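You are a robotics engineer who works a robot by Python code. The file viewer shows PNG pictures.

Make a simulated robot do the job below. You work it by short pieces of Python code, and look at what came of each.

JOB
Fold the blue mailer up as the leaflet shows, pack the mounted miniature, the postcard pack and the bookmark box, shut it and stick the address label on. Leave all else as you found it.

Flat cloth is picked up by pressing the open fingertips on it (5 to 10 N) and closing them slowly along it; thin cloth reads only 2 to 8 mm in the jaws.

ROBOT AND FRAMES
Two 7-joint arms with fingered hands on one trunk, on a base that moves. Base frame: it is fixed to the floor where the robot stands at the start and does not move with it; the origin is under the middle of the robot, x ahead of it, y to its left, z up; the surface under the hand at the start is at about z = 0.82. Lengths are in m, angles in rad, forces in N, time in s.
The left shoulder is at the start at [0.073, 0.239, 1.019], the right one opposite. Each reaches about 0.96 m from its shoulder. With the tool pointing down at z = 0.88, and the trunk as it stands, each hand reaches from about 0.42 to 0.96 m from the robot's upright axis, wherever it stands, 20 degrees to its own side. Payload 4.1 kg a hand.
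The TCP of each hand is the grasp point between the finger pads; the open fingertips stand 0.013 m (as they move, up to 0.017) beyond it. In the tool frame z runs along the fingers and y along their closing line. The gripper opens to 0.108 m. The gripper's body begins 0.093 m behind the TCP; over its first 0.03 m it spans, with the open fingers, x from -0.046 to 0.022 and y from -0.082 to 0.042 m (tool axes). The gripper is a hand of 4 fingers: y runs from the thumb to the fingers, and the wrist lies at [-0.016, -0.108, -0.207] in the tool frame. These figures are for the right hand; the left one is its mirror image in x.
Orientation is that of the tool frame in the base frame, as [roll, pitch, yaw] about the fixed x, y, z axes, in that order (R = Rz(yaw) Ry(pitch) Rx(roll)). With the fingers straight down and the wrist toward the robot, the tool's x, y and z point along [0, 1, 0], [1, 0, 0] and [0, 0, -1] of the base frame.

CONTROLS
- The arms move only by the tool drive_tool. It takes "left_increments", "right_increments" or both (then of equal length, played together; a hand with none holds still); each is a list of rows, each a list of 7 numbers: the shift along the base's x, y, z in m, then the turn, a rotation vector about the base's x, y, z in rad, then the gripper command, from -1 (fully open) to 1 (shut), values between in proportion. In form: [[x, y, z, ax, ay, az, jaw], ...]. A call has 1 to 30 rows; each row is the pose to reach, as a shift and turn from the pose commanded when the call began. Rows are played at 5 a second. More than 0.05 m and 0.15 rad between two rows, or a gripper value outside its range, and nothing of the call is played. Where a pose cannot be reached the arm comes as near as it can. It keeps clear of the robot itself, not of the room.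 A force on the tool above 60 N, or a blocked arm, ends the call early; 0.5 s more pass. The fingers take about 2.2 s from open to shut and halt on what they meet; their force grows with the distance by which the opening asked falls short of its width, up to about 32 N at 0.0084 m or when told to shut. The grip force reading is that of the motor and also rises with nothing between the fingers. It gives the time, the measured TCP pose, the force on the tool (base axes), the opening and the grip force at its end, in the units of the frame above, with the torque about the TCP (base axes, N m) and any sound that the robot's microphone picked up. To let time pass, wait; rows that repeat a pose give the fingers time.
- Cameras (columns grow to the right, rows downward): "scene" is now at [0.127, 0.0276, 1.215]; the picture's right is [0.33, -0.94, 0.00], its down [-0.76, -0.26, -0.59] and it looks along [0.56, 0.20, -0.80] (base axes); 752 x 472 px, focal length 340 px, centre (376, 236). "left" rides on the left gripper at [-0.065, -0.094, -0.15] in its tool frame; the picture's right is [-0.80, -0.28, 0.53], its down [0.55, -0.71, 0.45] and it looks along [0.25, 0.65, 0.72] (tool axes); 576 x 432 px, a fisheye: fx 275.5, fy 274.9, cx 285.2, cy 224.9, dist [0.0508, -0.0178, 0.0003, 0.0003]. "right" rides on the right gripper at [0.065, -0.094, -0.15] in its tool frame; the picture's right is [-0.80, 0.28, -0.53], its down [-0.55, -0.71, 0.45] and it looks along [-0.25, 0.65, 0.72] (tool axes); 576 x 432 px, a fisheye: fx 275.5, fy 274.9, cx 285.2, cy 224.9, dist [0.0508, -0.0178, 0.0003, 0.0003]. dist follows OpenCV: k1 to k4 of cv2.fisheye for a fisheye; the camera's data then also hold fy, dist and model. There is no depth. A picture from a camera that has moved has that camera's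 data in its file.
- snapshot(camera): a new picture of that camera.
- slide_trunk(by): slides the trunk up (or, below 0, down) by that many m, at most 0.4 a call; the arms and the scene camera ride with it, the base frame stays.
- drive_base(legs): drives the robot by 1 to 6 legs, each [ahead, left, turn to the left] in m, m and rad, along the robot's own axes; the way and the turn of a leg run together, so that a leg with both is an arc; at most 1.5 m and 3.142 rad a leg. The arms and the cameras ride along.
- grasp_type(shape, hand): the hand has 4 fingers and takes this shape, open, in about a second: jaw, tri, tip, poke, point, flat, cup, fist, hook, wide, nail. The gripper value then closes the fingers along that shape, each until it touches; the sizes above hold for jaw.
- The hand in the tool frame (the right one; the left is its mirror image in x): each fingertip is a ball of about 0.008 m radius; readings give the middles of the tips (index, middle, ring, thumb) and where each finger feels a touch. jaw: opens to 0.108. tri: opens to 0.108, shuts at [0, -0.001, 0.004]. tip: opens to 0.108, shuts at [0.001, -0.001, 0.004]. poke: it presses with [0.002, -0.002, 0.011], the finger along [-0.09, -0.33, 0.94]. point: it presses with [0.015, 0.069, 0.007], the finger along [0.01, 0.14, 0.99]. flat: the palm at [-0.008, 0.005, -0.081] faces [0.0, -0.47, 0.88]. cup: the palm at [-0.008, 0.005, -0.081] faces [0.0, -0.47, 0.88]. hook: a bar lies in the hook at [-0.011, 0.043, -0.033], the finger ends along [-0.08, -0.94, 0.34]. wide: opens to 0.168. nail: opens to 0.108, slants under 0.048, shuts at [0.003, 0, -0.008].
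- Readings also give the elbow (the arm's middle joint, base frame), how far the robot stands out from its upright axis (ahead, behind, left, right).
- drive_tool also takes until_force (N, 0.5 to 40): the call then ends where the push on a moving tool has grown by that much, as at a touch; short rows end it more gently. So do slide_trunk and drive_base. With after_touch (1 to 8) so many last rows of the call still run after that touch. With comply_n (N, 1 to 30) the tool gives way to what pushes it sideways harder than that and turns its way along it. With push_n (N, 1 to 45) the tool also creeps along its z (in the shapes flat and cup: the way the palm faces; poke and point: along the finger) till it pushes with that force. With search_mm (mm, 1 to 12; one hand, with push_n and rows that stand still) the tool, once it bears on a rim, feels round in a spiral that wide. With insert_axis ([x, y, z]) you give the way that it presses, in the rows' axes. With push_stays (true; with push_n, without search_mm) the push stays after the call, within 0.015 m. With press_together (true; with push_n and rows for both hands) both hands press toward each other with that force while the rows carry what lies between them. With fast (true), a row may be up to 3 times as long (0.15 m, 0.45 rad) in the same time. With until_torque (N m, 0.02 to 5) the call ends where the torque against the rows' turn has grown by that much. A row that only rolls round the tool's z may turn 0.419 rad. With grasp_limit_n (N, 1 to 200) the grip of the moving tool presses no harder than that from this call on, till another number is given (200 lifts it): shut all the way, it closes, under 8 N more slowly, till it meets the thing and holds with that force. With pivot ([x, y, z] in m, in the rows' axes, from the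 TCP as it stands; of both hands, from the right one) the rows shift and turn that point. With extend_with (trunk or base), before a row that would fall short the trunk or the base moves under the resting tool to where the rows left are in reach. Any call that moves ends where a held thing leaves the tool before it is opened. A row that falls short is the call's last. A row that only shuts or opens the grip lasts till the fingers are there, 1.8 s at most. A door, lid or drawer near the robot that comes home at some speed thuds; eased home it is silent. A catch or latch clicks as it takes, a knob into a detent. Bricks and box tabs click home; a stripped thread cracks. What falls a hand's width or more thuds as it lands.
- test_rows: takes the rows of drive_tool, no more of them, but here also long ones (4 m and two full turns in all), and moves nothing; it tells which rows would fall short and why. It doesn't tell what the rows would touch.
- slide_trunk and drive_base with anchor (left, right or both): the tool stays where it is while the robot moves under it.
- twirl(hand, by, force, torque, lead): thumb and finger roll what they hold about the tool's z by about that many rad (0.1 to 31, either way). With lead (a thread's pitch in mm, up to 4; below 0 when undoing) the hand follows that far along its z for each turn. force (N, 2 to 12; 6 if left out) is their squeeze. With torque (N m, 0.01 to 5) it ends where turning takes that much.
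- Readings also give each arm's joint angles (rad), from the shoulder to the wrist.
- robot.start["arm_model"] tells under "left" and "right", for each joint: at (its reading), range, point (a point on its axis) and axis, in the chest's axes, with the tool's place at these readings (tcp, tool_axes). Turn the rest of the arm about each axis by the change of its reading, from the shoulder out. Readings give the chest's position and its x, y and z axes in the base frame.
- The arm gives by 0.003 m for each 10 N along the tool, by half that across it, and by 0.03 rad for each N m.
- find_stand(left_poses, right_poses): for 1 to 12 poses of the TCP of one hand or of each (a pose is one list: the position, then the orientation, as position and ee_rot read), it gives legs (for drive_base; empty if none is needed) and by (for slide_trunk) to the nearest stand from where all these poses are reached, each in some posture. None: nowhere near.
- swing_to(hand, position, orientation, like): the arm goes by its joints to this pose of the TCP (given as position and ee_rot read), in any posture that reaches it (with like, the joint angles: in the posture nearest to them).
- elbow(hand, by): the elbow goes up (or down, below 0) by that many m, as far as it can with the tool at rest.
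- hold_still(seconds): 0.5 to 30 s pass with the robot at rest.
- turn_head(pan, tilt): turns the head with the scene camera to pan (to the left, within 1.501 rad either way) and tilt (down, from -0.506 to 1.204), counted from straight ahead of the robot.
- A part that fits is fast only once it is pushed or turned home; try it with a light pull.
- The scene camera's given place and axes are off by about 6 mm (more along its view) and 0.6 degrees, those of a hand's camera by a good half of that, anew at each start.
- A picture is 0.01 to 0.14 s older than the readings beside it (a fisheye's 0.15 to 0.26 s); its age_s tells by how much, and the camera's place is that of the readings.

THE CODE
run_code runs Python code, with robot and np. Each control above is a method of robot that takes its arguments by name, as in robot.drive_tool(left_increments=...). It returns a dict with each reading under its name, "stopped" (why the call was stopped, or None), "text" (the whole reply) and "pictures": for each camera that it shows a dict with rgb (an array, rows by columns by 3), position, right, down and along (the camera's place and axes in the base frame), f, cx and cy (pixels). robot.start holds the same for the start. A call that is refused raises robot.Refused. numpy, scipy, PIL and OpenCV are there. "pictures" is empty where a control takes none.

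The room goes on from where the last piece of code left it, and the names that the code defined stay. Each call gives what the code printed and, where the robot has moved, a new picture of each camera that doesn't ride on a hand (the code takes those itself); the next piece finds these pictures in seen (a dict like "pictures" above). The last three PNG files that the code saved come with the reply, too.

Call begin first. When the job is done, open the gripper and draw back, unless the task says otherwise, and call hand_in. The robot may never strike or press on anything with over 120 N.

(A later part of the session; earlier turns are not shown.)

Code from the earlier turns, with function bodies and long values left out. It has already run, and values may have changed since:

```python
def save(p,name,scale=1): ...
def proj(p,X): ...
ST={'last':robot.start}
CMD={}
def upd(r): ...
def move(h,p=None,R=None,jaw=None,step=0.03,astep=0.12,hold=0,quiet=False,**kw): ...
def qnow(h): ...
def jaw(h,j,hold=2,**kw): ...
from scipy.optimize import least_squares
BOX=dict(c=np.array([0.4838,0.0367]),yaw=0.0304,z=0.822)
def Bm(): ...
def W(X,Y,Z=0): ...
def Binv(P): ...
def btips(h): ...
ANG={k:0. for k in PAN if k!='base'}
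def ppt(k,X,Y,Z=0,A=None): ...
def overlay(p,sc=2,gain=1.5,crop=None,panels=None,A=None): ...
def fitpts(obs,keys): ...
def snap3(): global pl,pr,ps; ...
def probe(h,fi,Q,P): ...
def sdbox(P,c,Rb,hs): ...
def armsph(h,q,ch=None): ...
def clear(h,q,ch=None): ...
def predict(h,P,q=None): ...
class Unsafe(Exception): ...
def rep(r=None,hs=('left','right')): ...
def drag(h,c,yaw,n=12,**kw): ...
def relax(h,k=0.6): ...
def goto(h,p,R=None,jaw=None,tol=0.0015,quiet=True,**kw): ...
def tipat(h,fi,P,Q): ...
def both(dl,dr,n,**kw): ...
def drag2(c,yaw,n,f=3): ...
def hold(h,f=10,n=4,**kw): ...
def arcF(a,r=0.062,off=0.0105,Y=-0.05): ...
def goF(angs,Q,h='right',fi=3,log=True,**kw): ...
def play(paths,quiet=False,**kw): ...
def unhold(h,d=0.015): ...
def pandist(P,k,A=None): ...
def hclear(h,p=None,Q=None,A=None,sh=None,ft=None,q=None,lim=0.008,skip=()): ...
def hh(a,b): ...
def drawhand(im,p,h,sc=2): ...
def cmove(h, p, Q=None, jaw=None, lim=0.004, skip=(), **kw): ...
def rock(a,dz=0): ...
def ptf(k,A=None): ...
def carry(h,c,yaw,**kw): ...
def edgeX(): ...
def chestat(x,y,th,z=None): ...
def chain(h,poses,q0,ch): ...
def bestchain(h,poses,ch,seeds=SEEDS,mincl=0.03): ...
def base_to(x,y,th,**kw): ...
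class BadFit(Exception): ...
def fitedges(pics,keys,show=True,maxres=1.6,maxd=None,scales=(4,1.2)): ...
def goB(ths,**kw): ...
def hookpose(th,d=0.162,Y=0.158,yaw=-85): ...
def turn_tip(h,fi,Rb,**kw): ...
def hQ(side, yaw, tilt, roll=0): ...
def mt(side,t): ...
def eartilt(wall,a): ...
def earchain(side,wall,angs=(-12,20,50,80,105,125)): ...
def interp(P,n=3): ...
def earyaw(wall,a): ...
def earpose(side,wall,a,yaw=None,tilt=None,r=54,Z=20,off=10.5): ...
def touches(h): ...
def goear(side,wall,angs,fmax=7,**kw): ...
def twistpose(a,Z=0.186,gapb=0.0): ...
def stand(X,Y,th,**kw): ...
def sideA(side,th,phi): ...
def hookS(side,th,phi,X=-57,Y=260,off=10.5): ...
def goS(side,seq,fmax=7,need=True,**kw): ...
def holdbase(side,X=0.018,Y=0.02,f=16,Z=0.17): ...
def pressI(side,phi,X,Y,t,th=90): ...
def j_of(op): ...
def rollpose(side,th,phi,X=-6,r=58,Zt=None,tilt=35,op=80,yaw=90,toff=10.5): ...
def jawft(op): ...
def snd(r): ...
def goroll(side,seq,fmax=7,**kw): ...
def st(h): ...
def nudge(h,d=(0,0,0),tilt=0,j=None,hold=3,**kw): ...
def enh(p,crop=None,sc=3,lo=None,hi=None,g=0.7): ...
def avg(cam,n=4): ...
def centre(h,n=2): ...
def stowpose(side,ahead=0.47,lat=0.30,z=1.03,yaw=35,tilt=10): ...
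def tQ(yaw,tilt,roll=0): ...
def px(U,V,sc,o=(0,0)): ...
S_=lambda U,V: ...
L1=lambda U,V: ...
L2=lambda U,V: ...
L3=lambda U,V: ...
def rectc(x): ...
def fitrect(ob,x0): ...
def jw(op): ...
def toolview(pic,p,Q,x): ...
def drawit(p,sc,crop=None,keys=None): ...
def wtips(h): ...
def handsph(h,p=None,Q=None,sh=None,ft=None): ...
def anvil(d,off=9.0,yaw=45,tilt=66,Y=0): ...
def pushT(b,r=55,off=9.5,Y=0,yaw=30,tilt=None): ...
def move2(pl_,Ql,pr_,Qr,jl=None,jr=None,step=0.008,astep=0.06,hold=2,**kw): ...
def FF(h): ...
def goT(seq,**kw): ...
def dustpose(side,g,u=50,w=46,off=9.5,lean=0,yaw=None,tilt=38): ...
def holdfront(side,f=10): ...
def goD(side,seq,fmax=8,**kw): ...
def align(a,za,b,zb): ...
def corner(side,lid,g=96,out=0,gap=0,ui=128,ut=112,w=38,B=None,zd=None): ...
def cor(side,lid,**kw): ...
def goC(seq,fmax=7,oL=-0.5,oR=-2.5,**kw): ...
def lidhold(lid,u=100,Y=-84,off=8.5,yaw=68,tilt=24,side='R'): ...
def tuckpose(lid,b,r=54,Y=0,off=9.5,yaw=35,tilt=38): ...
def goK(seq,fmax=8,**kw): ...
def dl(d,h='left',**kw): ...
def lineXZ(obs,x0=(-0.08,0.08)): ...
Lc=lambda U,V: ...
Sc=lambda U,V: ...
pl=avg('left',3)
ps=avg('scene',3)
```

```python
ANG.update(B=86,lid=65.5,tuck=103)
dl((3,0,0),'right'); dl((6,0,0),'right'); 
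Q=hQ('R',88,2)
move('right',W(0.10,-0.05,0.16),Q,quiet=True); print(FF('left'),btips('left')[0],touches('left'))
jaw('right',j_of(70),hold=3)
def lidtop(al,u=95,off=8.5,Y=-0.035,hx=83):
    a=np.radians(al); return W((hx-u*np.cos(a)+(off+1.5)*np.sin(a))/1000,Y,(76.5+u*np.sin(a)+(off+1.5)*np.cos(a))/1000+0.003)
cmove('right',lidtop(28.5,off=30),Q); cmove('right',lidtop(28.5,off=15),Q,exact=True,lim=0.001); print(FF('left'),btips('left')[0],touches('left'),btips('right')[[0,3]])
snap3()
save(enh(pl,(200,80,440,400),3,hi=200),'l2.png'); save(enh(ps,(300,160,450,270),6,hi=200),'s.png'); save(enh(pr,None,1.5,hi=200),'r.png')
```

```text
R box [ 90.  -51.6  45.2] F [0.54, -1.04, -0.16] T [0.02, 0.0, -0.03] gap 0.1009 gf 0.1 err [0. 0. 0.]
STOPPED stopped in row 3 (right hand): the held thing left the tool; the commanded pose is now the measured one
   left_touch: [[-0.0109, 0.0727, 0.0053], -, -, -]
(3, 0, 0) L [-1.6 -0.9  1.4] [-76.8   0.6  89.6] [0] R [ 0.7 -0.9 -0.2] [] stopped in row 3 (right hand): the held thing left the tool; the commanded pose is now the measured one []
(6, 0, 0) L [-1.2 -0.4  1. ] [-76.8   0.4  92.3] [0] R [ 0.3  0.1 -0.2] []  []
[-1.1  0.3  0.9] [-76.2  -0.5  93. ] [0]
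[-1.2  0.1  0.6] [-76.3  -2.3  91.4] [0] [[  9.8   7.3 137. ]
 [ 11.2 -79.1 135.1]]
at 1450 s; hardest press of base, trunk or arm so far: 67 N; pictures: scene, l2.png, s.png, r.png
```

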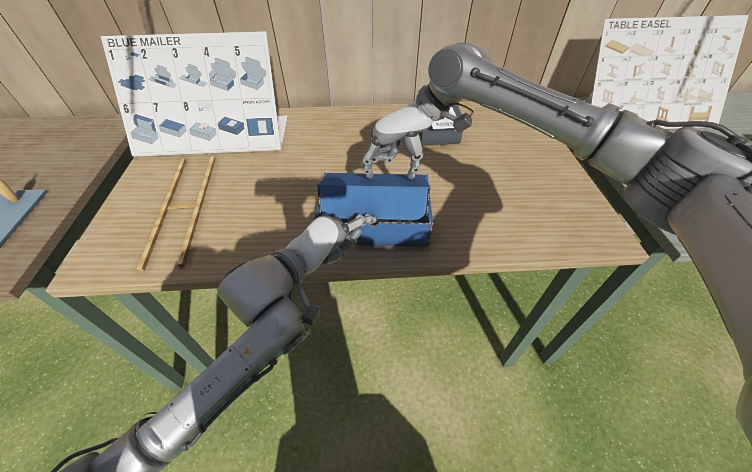

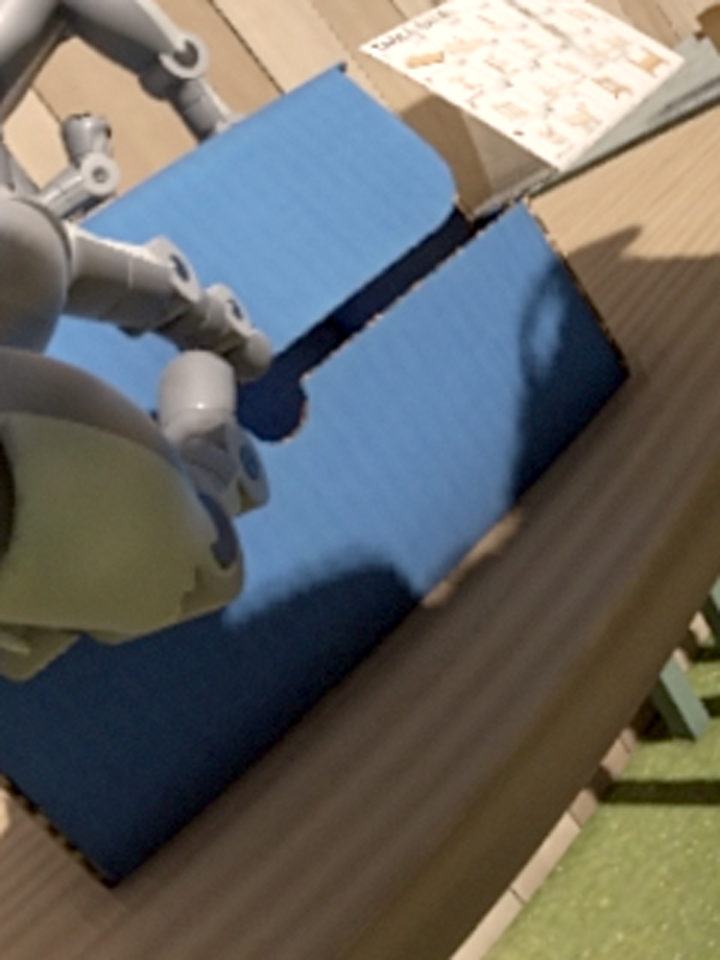

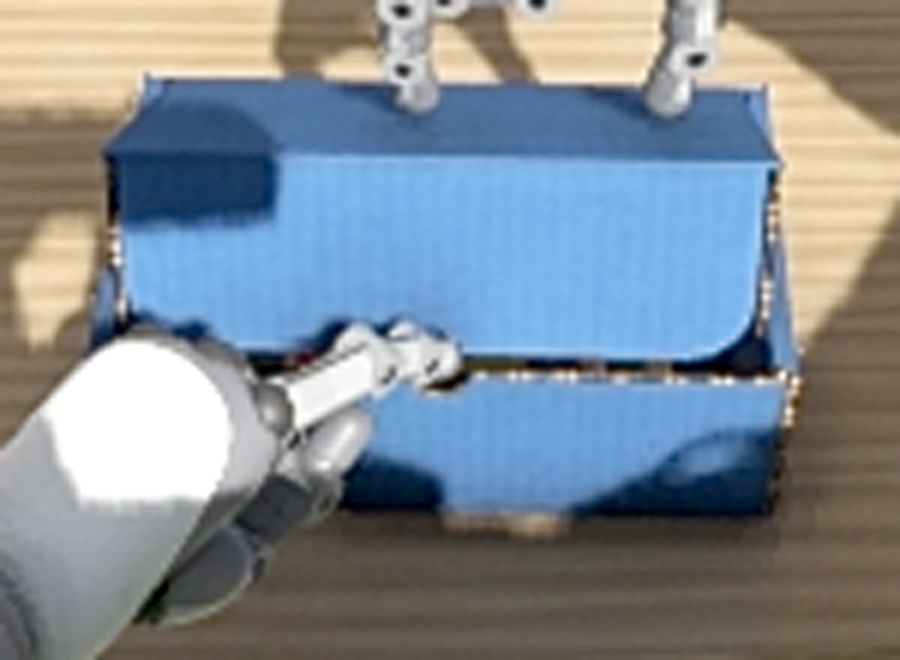

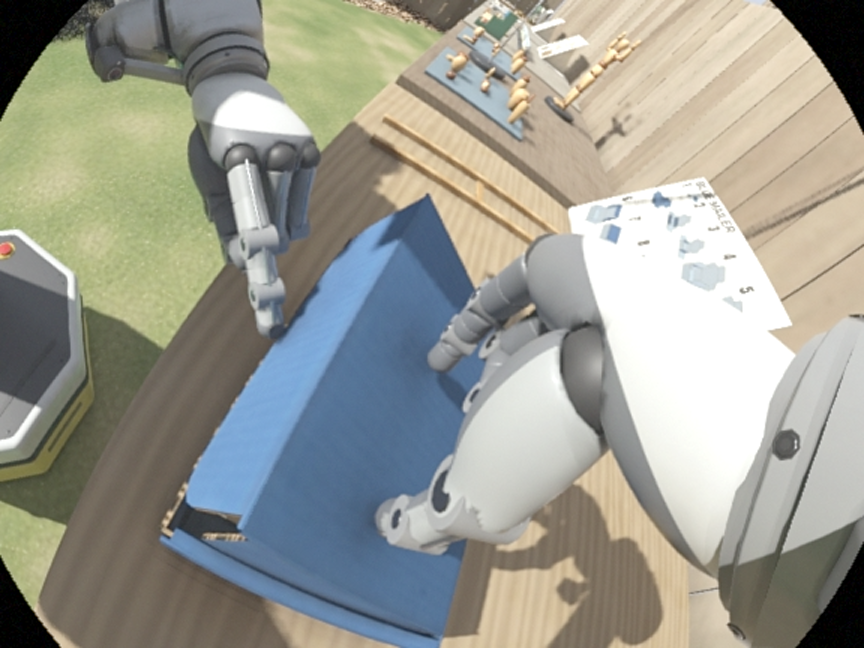

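```python
t=lineXZ([Lc(440,222),Lc(285,348),Sc(680,361),Sc(480,357)]); f=lineXZ([Lc(520,204),Lc(320,366),Sc(770,379),Sc(490,374)]); g=lineXZ([Lc(335,67),Lc(130,192),Sc(760,162),Sc(290,154)],(-0.05,0.15))
print('tuck edge',t,'F top',f,'ridge',g,btips('left')[0])
BOX['c']+=Bm()[:2,0]*(f[0][0]+81.3)/1000; print(BOX,btips('left')[0],btips('right')[[0,3]])
```

```text
tuck edge (array([-71.5,  87.1]), array([ 0.4, -0.4, -0.3,  0.3])) F top (array([-68.8,  75.6]), array([-0.6,  0.5, -0.4,  0.4])) ridge (array([-44.1, 152. ]), array([ 0.3, -0.2, -0.7,  0.7])) [-76.3  -2.3  91.4]
{'c': array([0.3192, 0.0155]), 'yaw': np.float64(-0.16827661674143352), 'z': 0.8205} [-88.8  -2.3  91.4] [[ -2.7   7.3 137. ]
 [ -1.3 -79.1 135.1]]
at 1450 s; hardest press of base, trunk or arm so far: 67 N; pictures: none, as the robot has not moved
```

```python
Q=CMD['right'][1]
move('right',lidtop(29.3,u=70,off=16),Q,step=0.01,hold=2,quiet=True)
for off in (11,8,6,4):
    r=move('right',lidtop(29.3,u=70,off=off),Q,step=0.003,hold=2,quiet=True); print(off,FF('right'),touches('right'),btips('right')[[0,3]].tolist(),'L',FF('left'))
    if np.linalg.norm(FF('right'))>1.8: break
dl((4,0,2)); dl((4,0,1)); dl((3,0,0))
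pl=avg('left',2); ps=avg('scene',2)
save(enh(pl,(200,80,440,400),3,hi=200),'l2.png'); save(enh(ps,(300,160,450,270),6,hi=200),'s.png')
```

```text
11 [ 0.2 -0.2  0.2] [] [[30.0, 7.2, 122.4], [31.2, -79.3, 120.3]] L [-1.  -0.1  1. ]
8 [-0.1 -0.1 -0.2] [] [[28.8, 6.6, 119.9], [30.0, -79.9, 117.8]] L [-1.5  0.1  0.9]
6 [-0.   0.5  0. ] [] [[28.4, 7.3, 117.8], [29.7, -79.1, 115.7]] L [-1.4  0.3  0.4]
4 [0.  0.1 0.1] [] [[27.8, 7.8, 117.6], [29.1, -78.7, 115.5]] L [-1.1 -0.1  0.7]
(4, 0, 2) L [-1.7 -0.4  0.1] [-84.9   0.3  94. ] [0] R [0.4 0.  0.6] [0, 3]  []
(4, 0, 1) L [-1.9 -0.  -0.2] [-81.5   0.4  94.8] [0] R [0.2 0.5 1.9] [3]  []
(3, 0, 0) L [-2.  -0.2 -0.4] [-78.4  -0.8  92.7] [0] R [ 1.9 -0.4  3.2] [0, 3]  []
at 1458 s; hardest press of base, trunk or arm so far: 67 N; pictures: scene, l2.png, s.png
```

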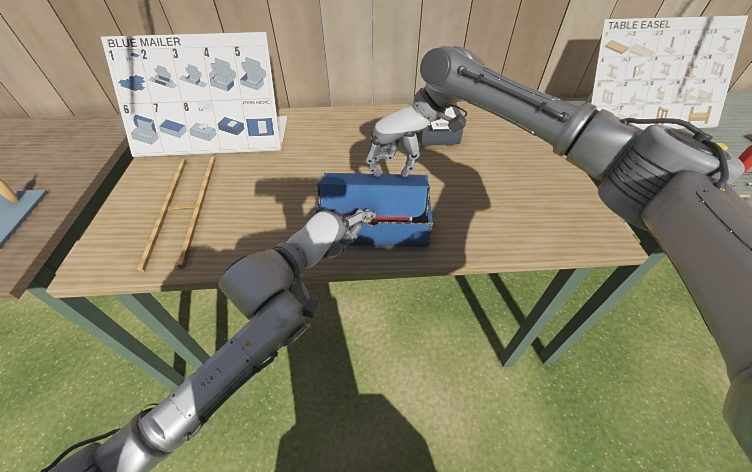

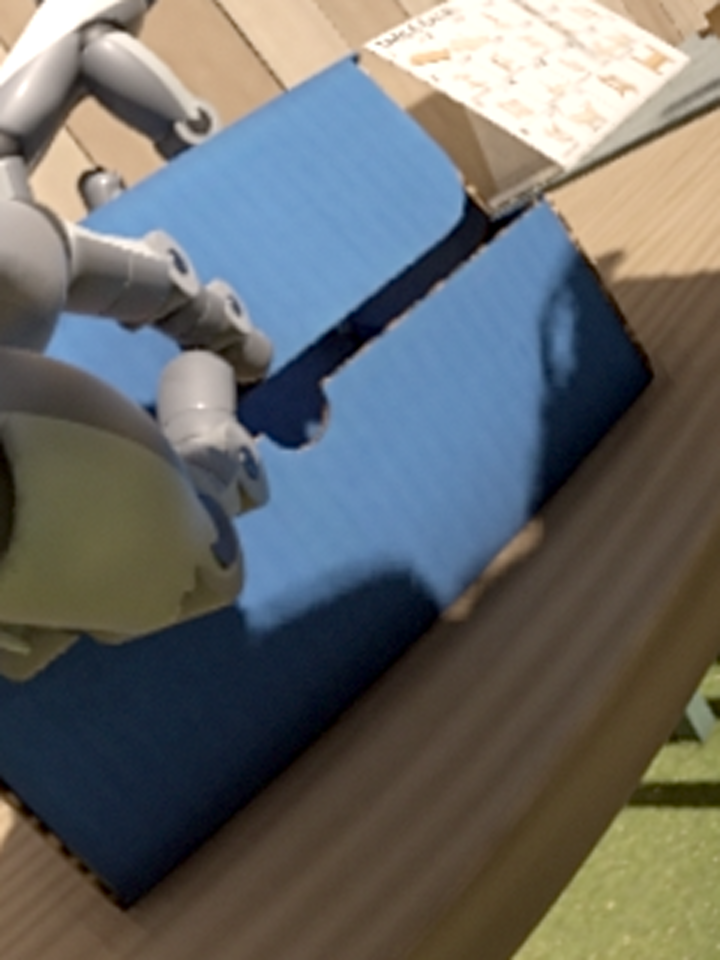

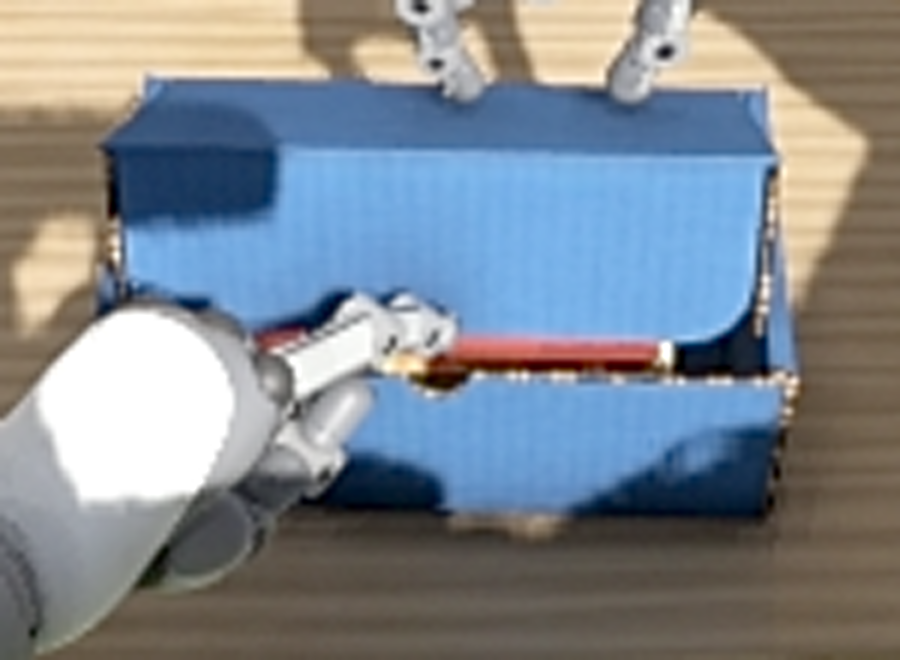

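```python
print(ST['last']['right_finger_gap'],ST['last']['right_finger_force'],btips('right')[[0,3]])
for al in (27,24.5,22,19,16):
    r=move('right',lidtop(al,u=72,off=4),Q,step=0.003,hold=2,quiet=True); print(al,FF('right'),touches('right'),btips('right')[[0,3]].tolist(),'L',FF('left'),btips('left')[0],r['stopped'] or '',snd(r))
    if np.linalg.norm(FF('right'))>12 or np.linalg.norm(FF('left'))>7: break
pl=avg('left',2); ps=avg('scene',2)
save(enh(pl,(200,80,440,400),3,hi=200),'l2.png'); save(enh(ps,(300,160,450,270),6,hi=200),'s.png')
```

```text
0.0498 3.8 [[ 25.6  -9.7 118.5]
 [ 26.9 -70.2 118.2]]
27 [2.8 1.7 3.9] [0, 3] [[23.0, 5.8, 117.0], [25.2, -74.6, 116.5]] L [-2.1 -0.2 -0.5] [-77.3   0.7  95. ]  []
24.5 [3.2 1.  4.2] [3] [[20.2, 5.6, 114.1], [22.4, -74.6, 114.0]] L [-1.9 -0.3 -0.4] [-78.4   0.3  95.2]  []
R box [ 20.3 -35.7 117.6] F [1.1, 0.4, 1.1] T [0.03, -0.02, -0.01] gap 0.0742 gf 0.1 err [0. 0. 0.]
STOPPED stopped in row 2 (right hand): the held thing left the tool; the commanded pose is now the measured one
   left_touch: [[-0.0107, 0.0745, 0.0057], -, -, -] | right_touch: [[0.0032, 0.0469, 0.013], -, -, -]
22 [1.  0.6 1.1] [0] [[21.8, 7.2, 115.6], [24.3, -80.4, 113.0]] L [-2.2  0.4 -0.6] [-78.5   1.4  95.4] stopped in row 2 (right hand): the held thing left the tool; the commanded pose is now the measured one []
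19 [ 1.6 -1.   6.4] [3] [[18.4, 6.3, 106.2], [19.7, -80.0, 104.4]] L [-2.6  0.2 -0.8] [-79.   -0.2  95.5]  []
16 [ 4.  -1.2  6.5] [3] [[17.7, 6.6, 103.8], [19.0, -79.6, 101.7]] L [-3.4  0.2 -1.2] [-79.9  -0.   94.1]  []
at 1464 s; hardest press of base, trunk or arm so far: 67 N; pictures: scene, l2.png, s.png
```

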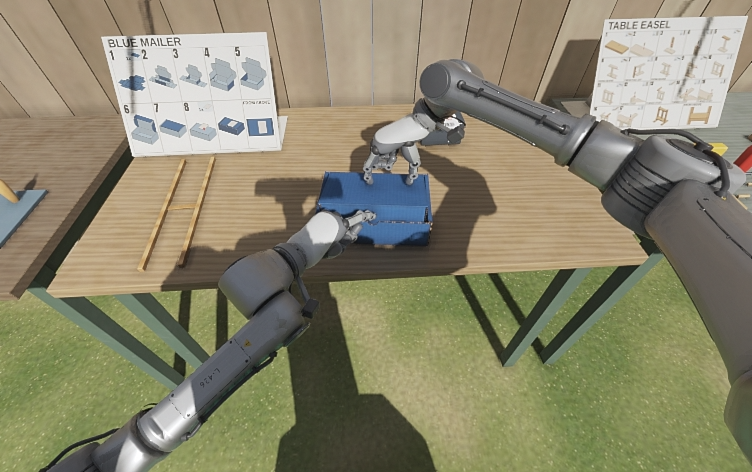

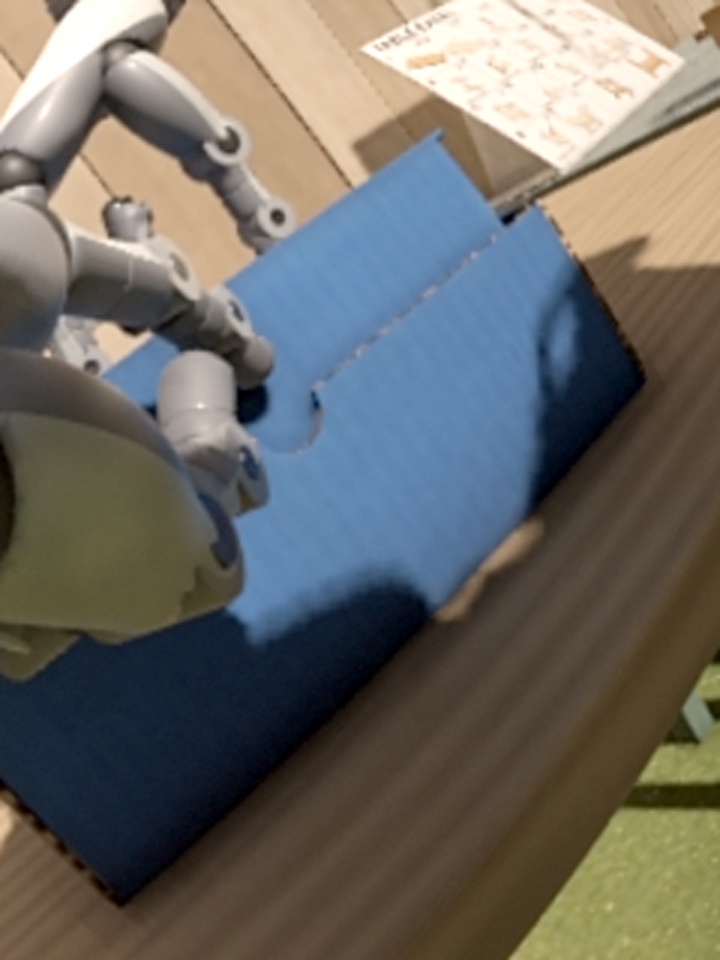

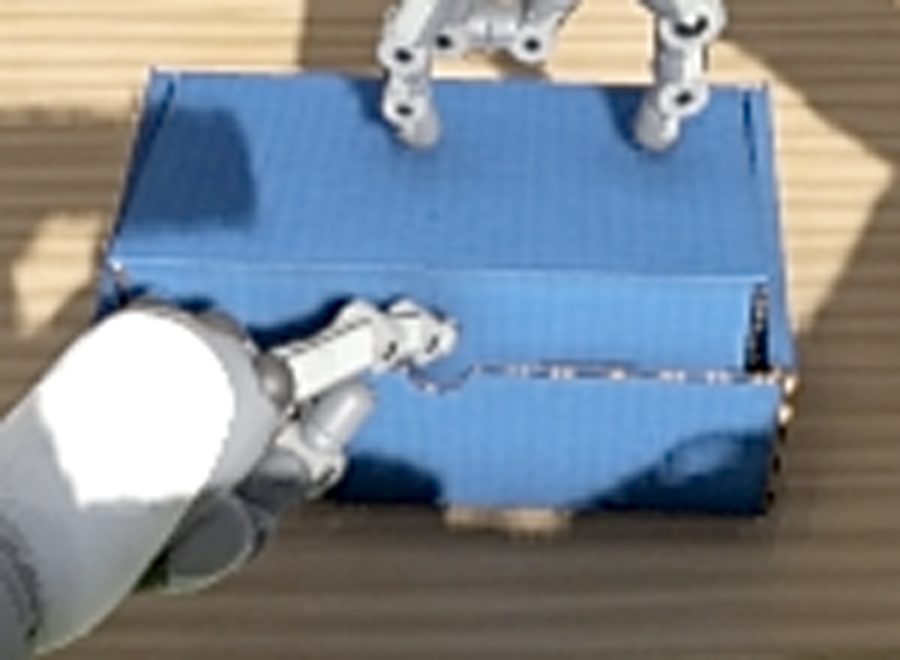

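```python
dl((-8,0,2)); dl((-20,0,5))
cmove('left',W(-0.13,0.12,0.16),hQ('L',40,25),skip=('tuck','lid')); cmove('left',W(-0.07,0.24,0.13),hQ('L',50,25),skip=('tuck','lid'),hold=1)
move('right',lidtop(17,u=72,off=25),Q,step=0.005,hold=2,quiet=True); print(FF('right'),touches('right'))
move('right',lidtop(17,u=125,off=30),Q,step=0.01,hold=2,quiet=True); print(FF('right'),touches('right'))
snap3(); ANG.update(B=86,lid=76,tuck=95,dL=89,dR=89)
try: fitedges([ps,pl],['x','y','yaw','lid'],scales=(5,2.5,1.2))
except BadFit: print('bad')
save(overlay(pl,3,crop=(200,40,560,330),panels=['lid','F','SL','B']),'l0.png')
for al in (17,13,9,6,3,1):
    r=move('right',lidtop(al,u=125,off=6),Q,step=0.004,hold=2,quiet=True); print(al,FF('right'),touches('right'),btips('right')[[0,3]].tolist(),r['stopped'] or '',snd(r))
    if np.linalg.norm(FF('right'))>10: break
pl=avg('left',2); ps=avg('scene',2)
save(enh(pl,(200,40,560,330),3,hi=200),'l.png'); save(enh(ps,(300,160,450,270),6,hi=200),'s.png')
```

```text
(-8, 0, 2) L [-0.1 -0.4  0. ] [-84.3  -0.5  98.3] [] R [ 2.3 -1.4  4. ] [3]  []
(-20, 0, 5) L [ 0.1  0.1 -0.1] [-104.4    0.1  102.5] [] R [ 1.5 -1.2  3.9] [3]  []
[-0.2 -0.2 -0. ] []
[-0.6  0.   0.2] []
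{'x': 320.0, 'y': 12.7, 'yaw': -11.3, 'lid': 82.4} med res 0.7
17 [ 0.2 -0.1  0.4] [] [[-34.3, 7.6, 120.3], [-30.5, -78.0, 117.9]]  []
13 [0.7 0.2 2. ] [3] [[-38.1, 7.3, 110.4], [-34.1, -78.4, 108.1]]  []
9 [0.7 0.1 1.7] [3] [[-41.2, 8.1, 103.0], [-37.2, -77.6, 100.7]]  []
6 [-0.6  0.1  1.6] [3] [[-40.4, 7.1, 98.4], [-36.8, -78.6, 96.2]]  []
3 [ 0.9 -0.3  1.2] [3] [[-42.1, 7.4, 91.2], [-37.8, -78.2, 89.1]]  []
1 [ 0.7 -0.6  2.1] [3] [[-42.0, 7.8, 85.6], [-38.5, -76.1, 82.9]]  []
at 1483 s; hardest press of base, trunk or arm so far: 67 N; pictures: scene, l0.png, l.png, s.png
```

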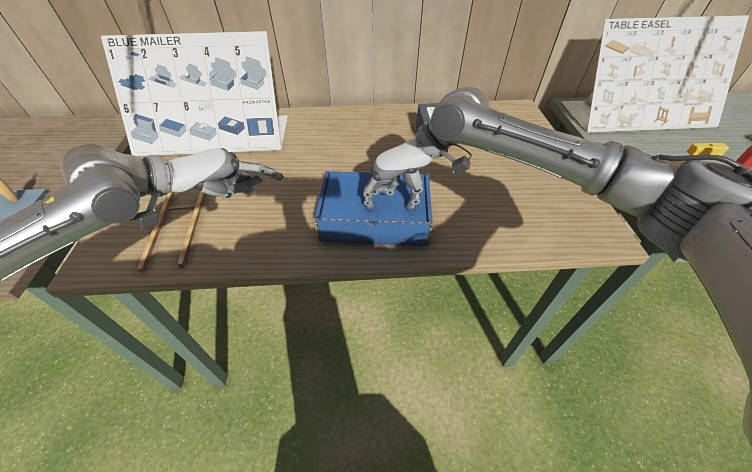

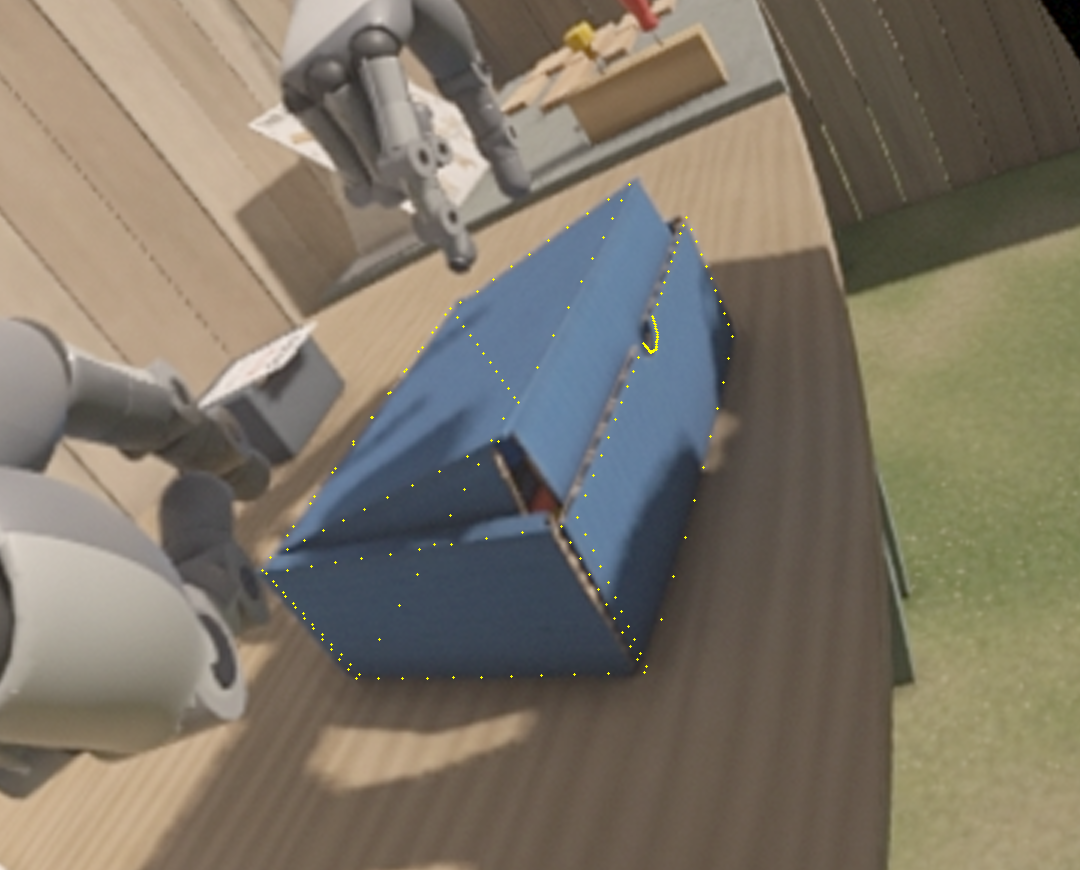

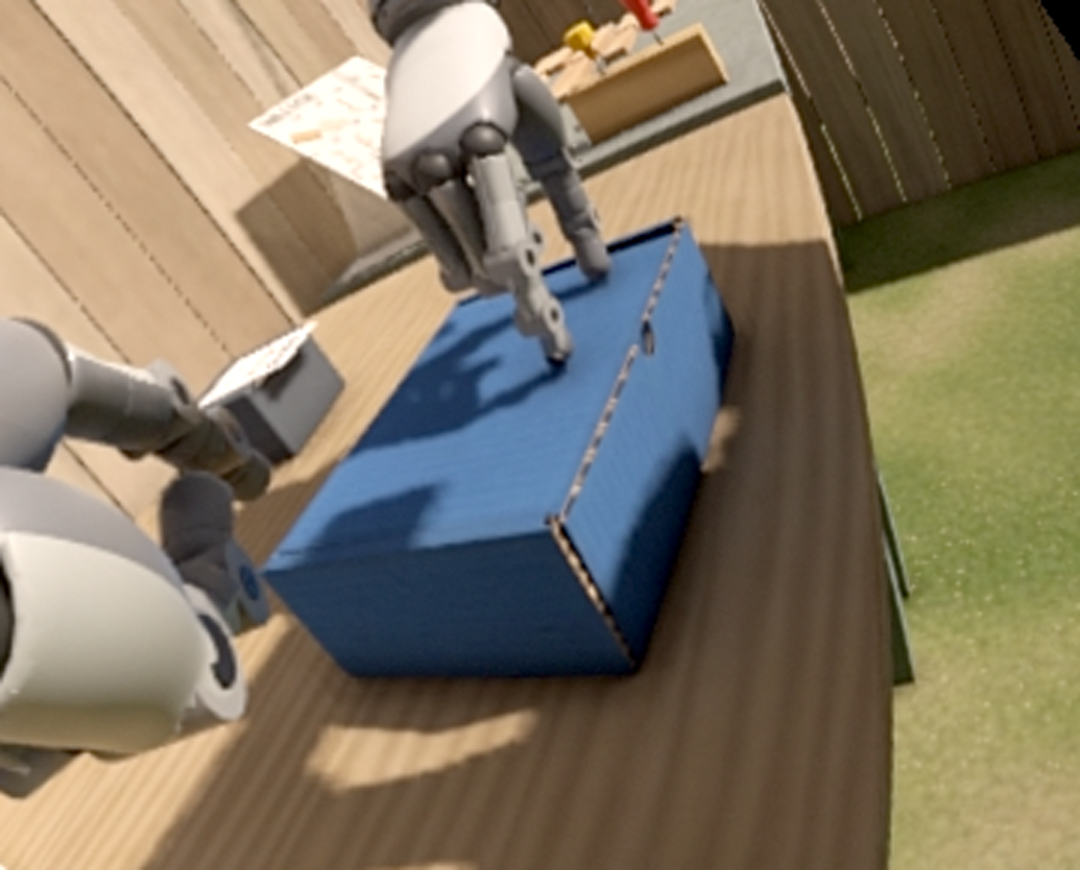

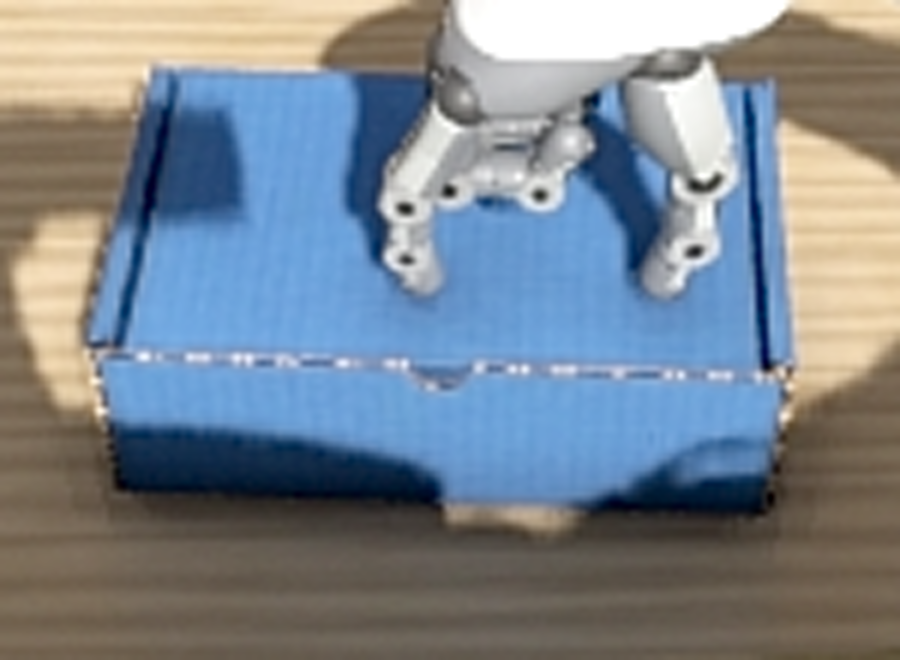

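```python
p=CMD['right'][0].copy()
for dz in (2,4,7,12):
    r=move('right',p+[0,0,dz/1000],step=0.003,hold=2,quiet=True); print(dz,FF('right'),touches('right'),btips('right')[3])
move('right',p+[0,0,0.06],quiet=True)
ANG.update(B=88,lid=91,F=89,tuck=89)
cmove('right',W(-0.07,-0.24,0.13),hQ('R',50,25))
a0=avg('left',2); upd(robot.hold_still(seconds=10)); pl=avg('left',3); pr=avg('right',3); ps=avg('scene',3)
save(np.hstack([enh(a0,(270,90,460,280),4,hi=200),enh(pl,(270,90,460,280),4,hi=200)]),'l.png'); save(enh(pr,(100,80,330,300),4,hi=220),'r.png'); save(enh(ps,(300,160,450,270),6,hi=200),'s.png')
```

```text
2 [-0.1 -0.1  0.2] [] [-40.1 -75.3  86. ]
4 [-0.3  0.3  0.3] [] [-38.7 -77.1  88. ]
7 [-0.2  0.3 -0. ] [] [-38.9 -76.4  90. ]
12 [ 0.3 -0.4  0.1] [] [-38.8 -76.6  95.2]
at 1499 s; hardest press of base, trunk or arm so far: 67 N; pictures: scene, l.png, r.png, s.png
```

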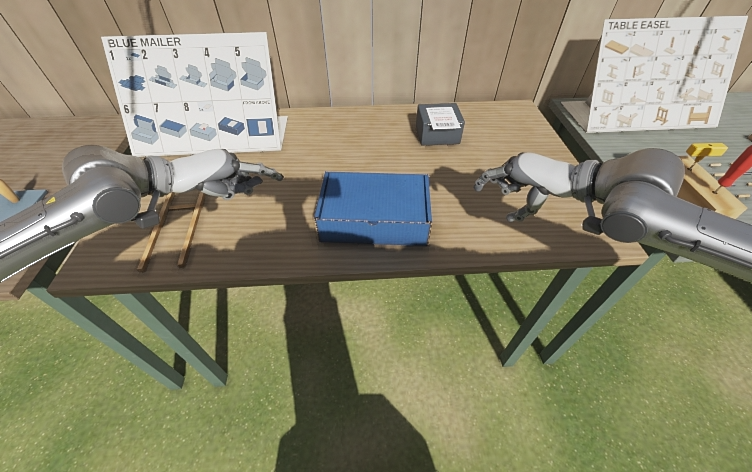

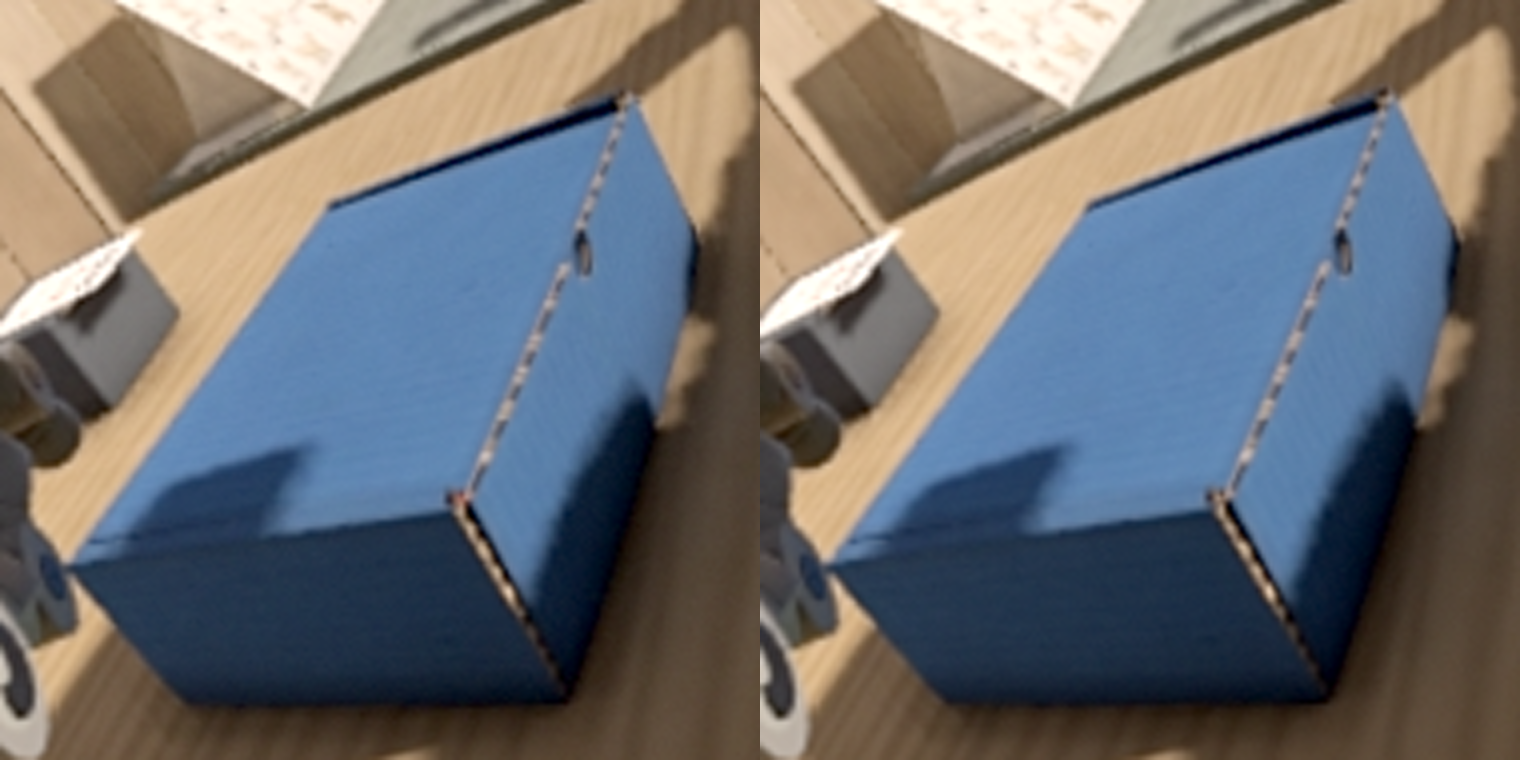

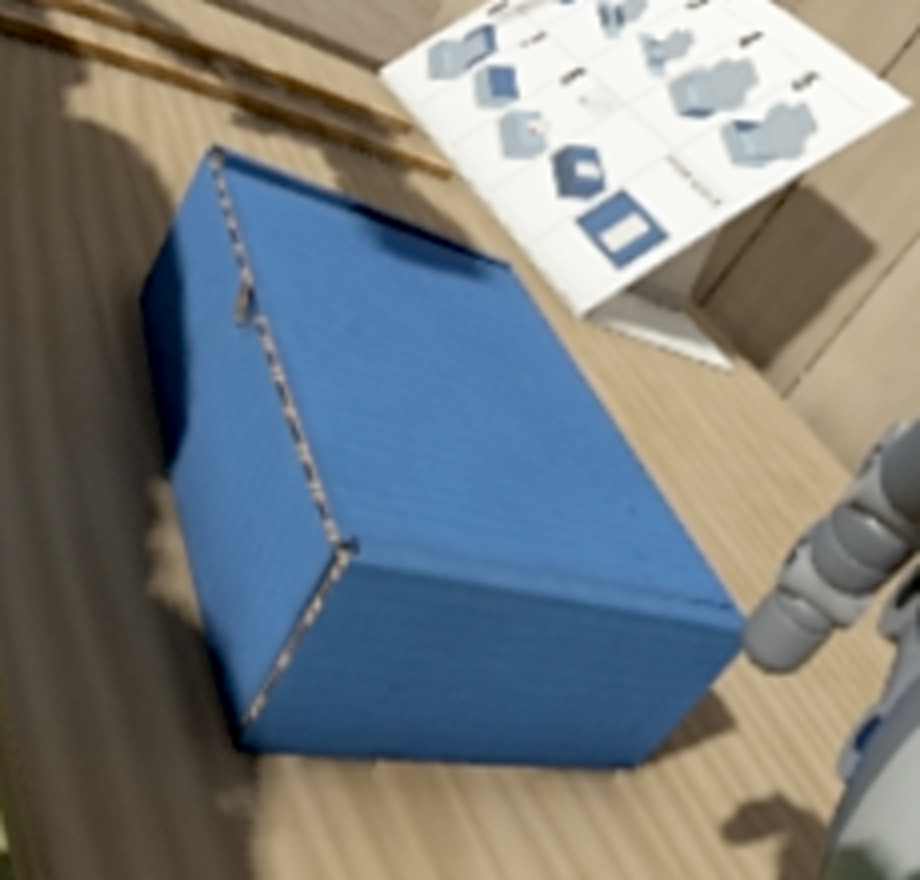

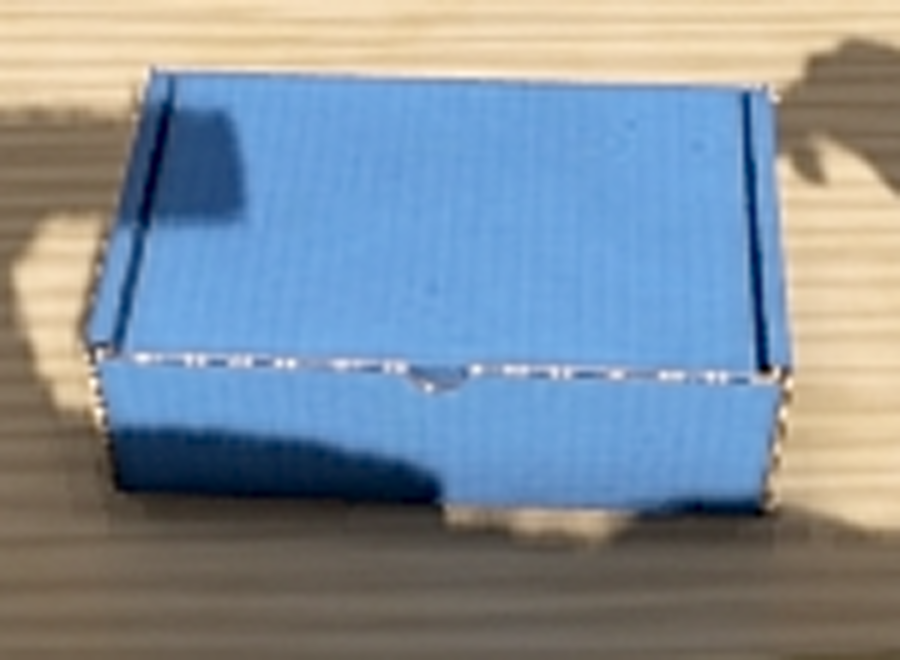

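```python
try: fitedges([ps,pl,pr],['x','y','yaw'],scales=(3,1.2))
except BadFit: print('bad')
cmove('left',W(-0.07,0.30,0.19),hQ('L',45,15)); cmove('right',W(-0.04,-0.27,0.19),hQ('R',45,15))
base_to(-0.30,-0.02,np.radians(-8),anchor='both'); print(qnow('left'),qnow('right'))
upd(robot.turn_head(pan=-0.1,tilt=0.7))
cmove('right',np.array([0.56,-0.36,0.99]),tQ(35,10),hold=2); upd(robot.hold_still(seconds=0.5)); d1=avg('right',3)
cmove('right',np.array([0.60,-0.385,0.93]),tQ(55,25),hold=2); upd(robot.hold_still(seconds=0.5)); d2=avg('right',3); sd=avg('scene',4)
print(qnow('right'),clear('right',qnow('right')))
save(enh(d1,None,2,lo=0,hi=255,g=0.9),'d1.png'); save(enh(d2,None,2,lo=0,hi=255,g=0.9),'d2.png'); save(enh(sd,(340,130,460,230),8,lo=0,hi=255,g=0.9),'s.png')
```

```text
{'x': 320.6, 'y': 12.8, 'yaw': -12.3} med res 0.5
base [-0.2986, -0.0203, -0.134] None
[ 0.227  1.543 -0.211  1.962  2.023 -0.768 -0.602] [ 0.653  1.122 -0.759  2.438  0.733 -0.997  0.726]
Traceback (most recent call last):
  File "code50", line 13, in cmove
    return move(h,p,Q,jaw,**kw)
  File "code3", line 59, in move
    return play({h:P},quiet=quiet,**kw)
  File "code45", line 8, in play
    with contextlib.redirect_stdout(buf): r=_play3(paths,quiet=quiet,**kw)
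                                            ~~~~~~^^^^^^^^^^^^^^^^^^^^^^^^
  File "code34", line 40, in play
    if e>0.004: raise Unsafe(f'{h} row {i} ik {e} {q}')
                ^^^^^^^^^^^^^^^^^^^^^^^^^^^^^^^^^^^^^^^
Unsafe: right row 1 ik 0.025961017362409456 [ 1.2492  0.4915 -0.5485  0.5083  1.5954 -0.9795 -0.9162]
at 1511 s; hardest press of base, trunk or arm so far: 67 N; pictures: scene
```

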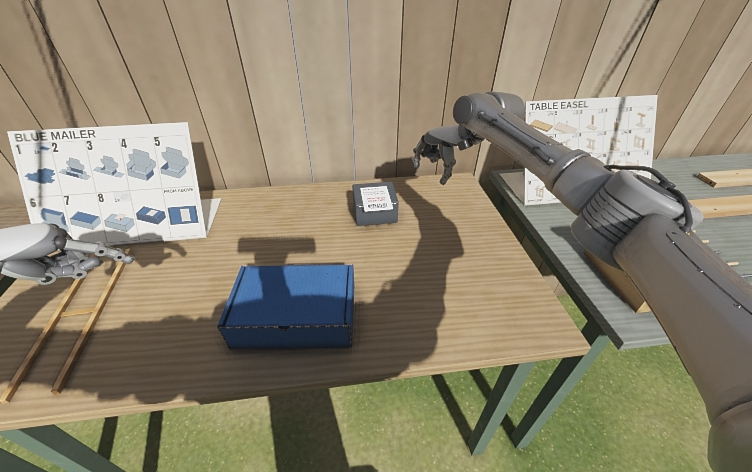

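```python
print(qnow('right'))
cmove('right',np.array([0.53,-0.34,0.925]),tQ(35,28),hold=2); upd(robot.hold_still(seconds=0.5)); d2=avg('right',3); sd=avg('scene',4)
print(qnow('right'),clear('right',qnow('right')))
save(enh(d1,None,2,lo=0,hi=255,g=0.9),'d1.png'); save(enh(d2,None,2,lo=0,hi=255,g=0.9),'d2.png'); save(enh(sd,(330,160,430,240),10,lo=0,hi=255,g=0.9),'s.png')
```

```text
[ 1.243  0.635 -0.848  0.873  1.456 -0.894 -0.335]
[ 0.925  0.723 -0.794  1.23   1.354 -0.476 -0.26 ] (np.float64(0.10233871724354544), 'rtable', 1)
at 1514 s; hardest press of base, trunk or arm so far: 67 N; pictures: scene, d1.png, d2.png, s.png
```

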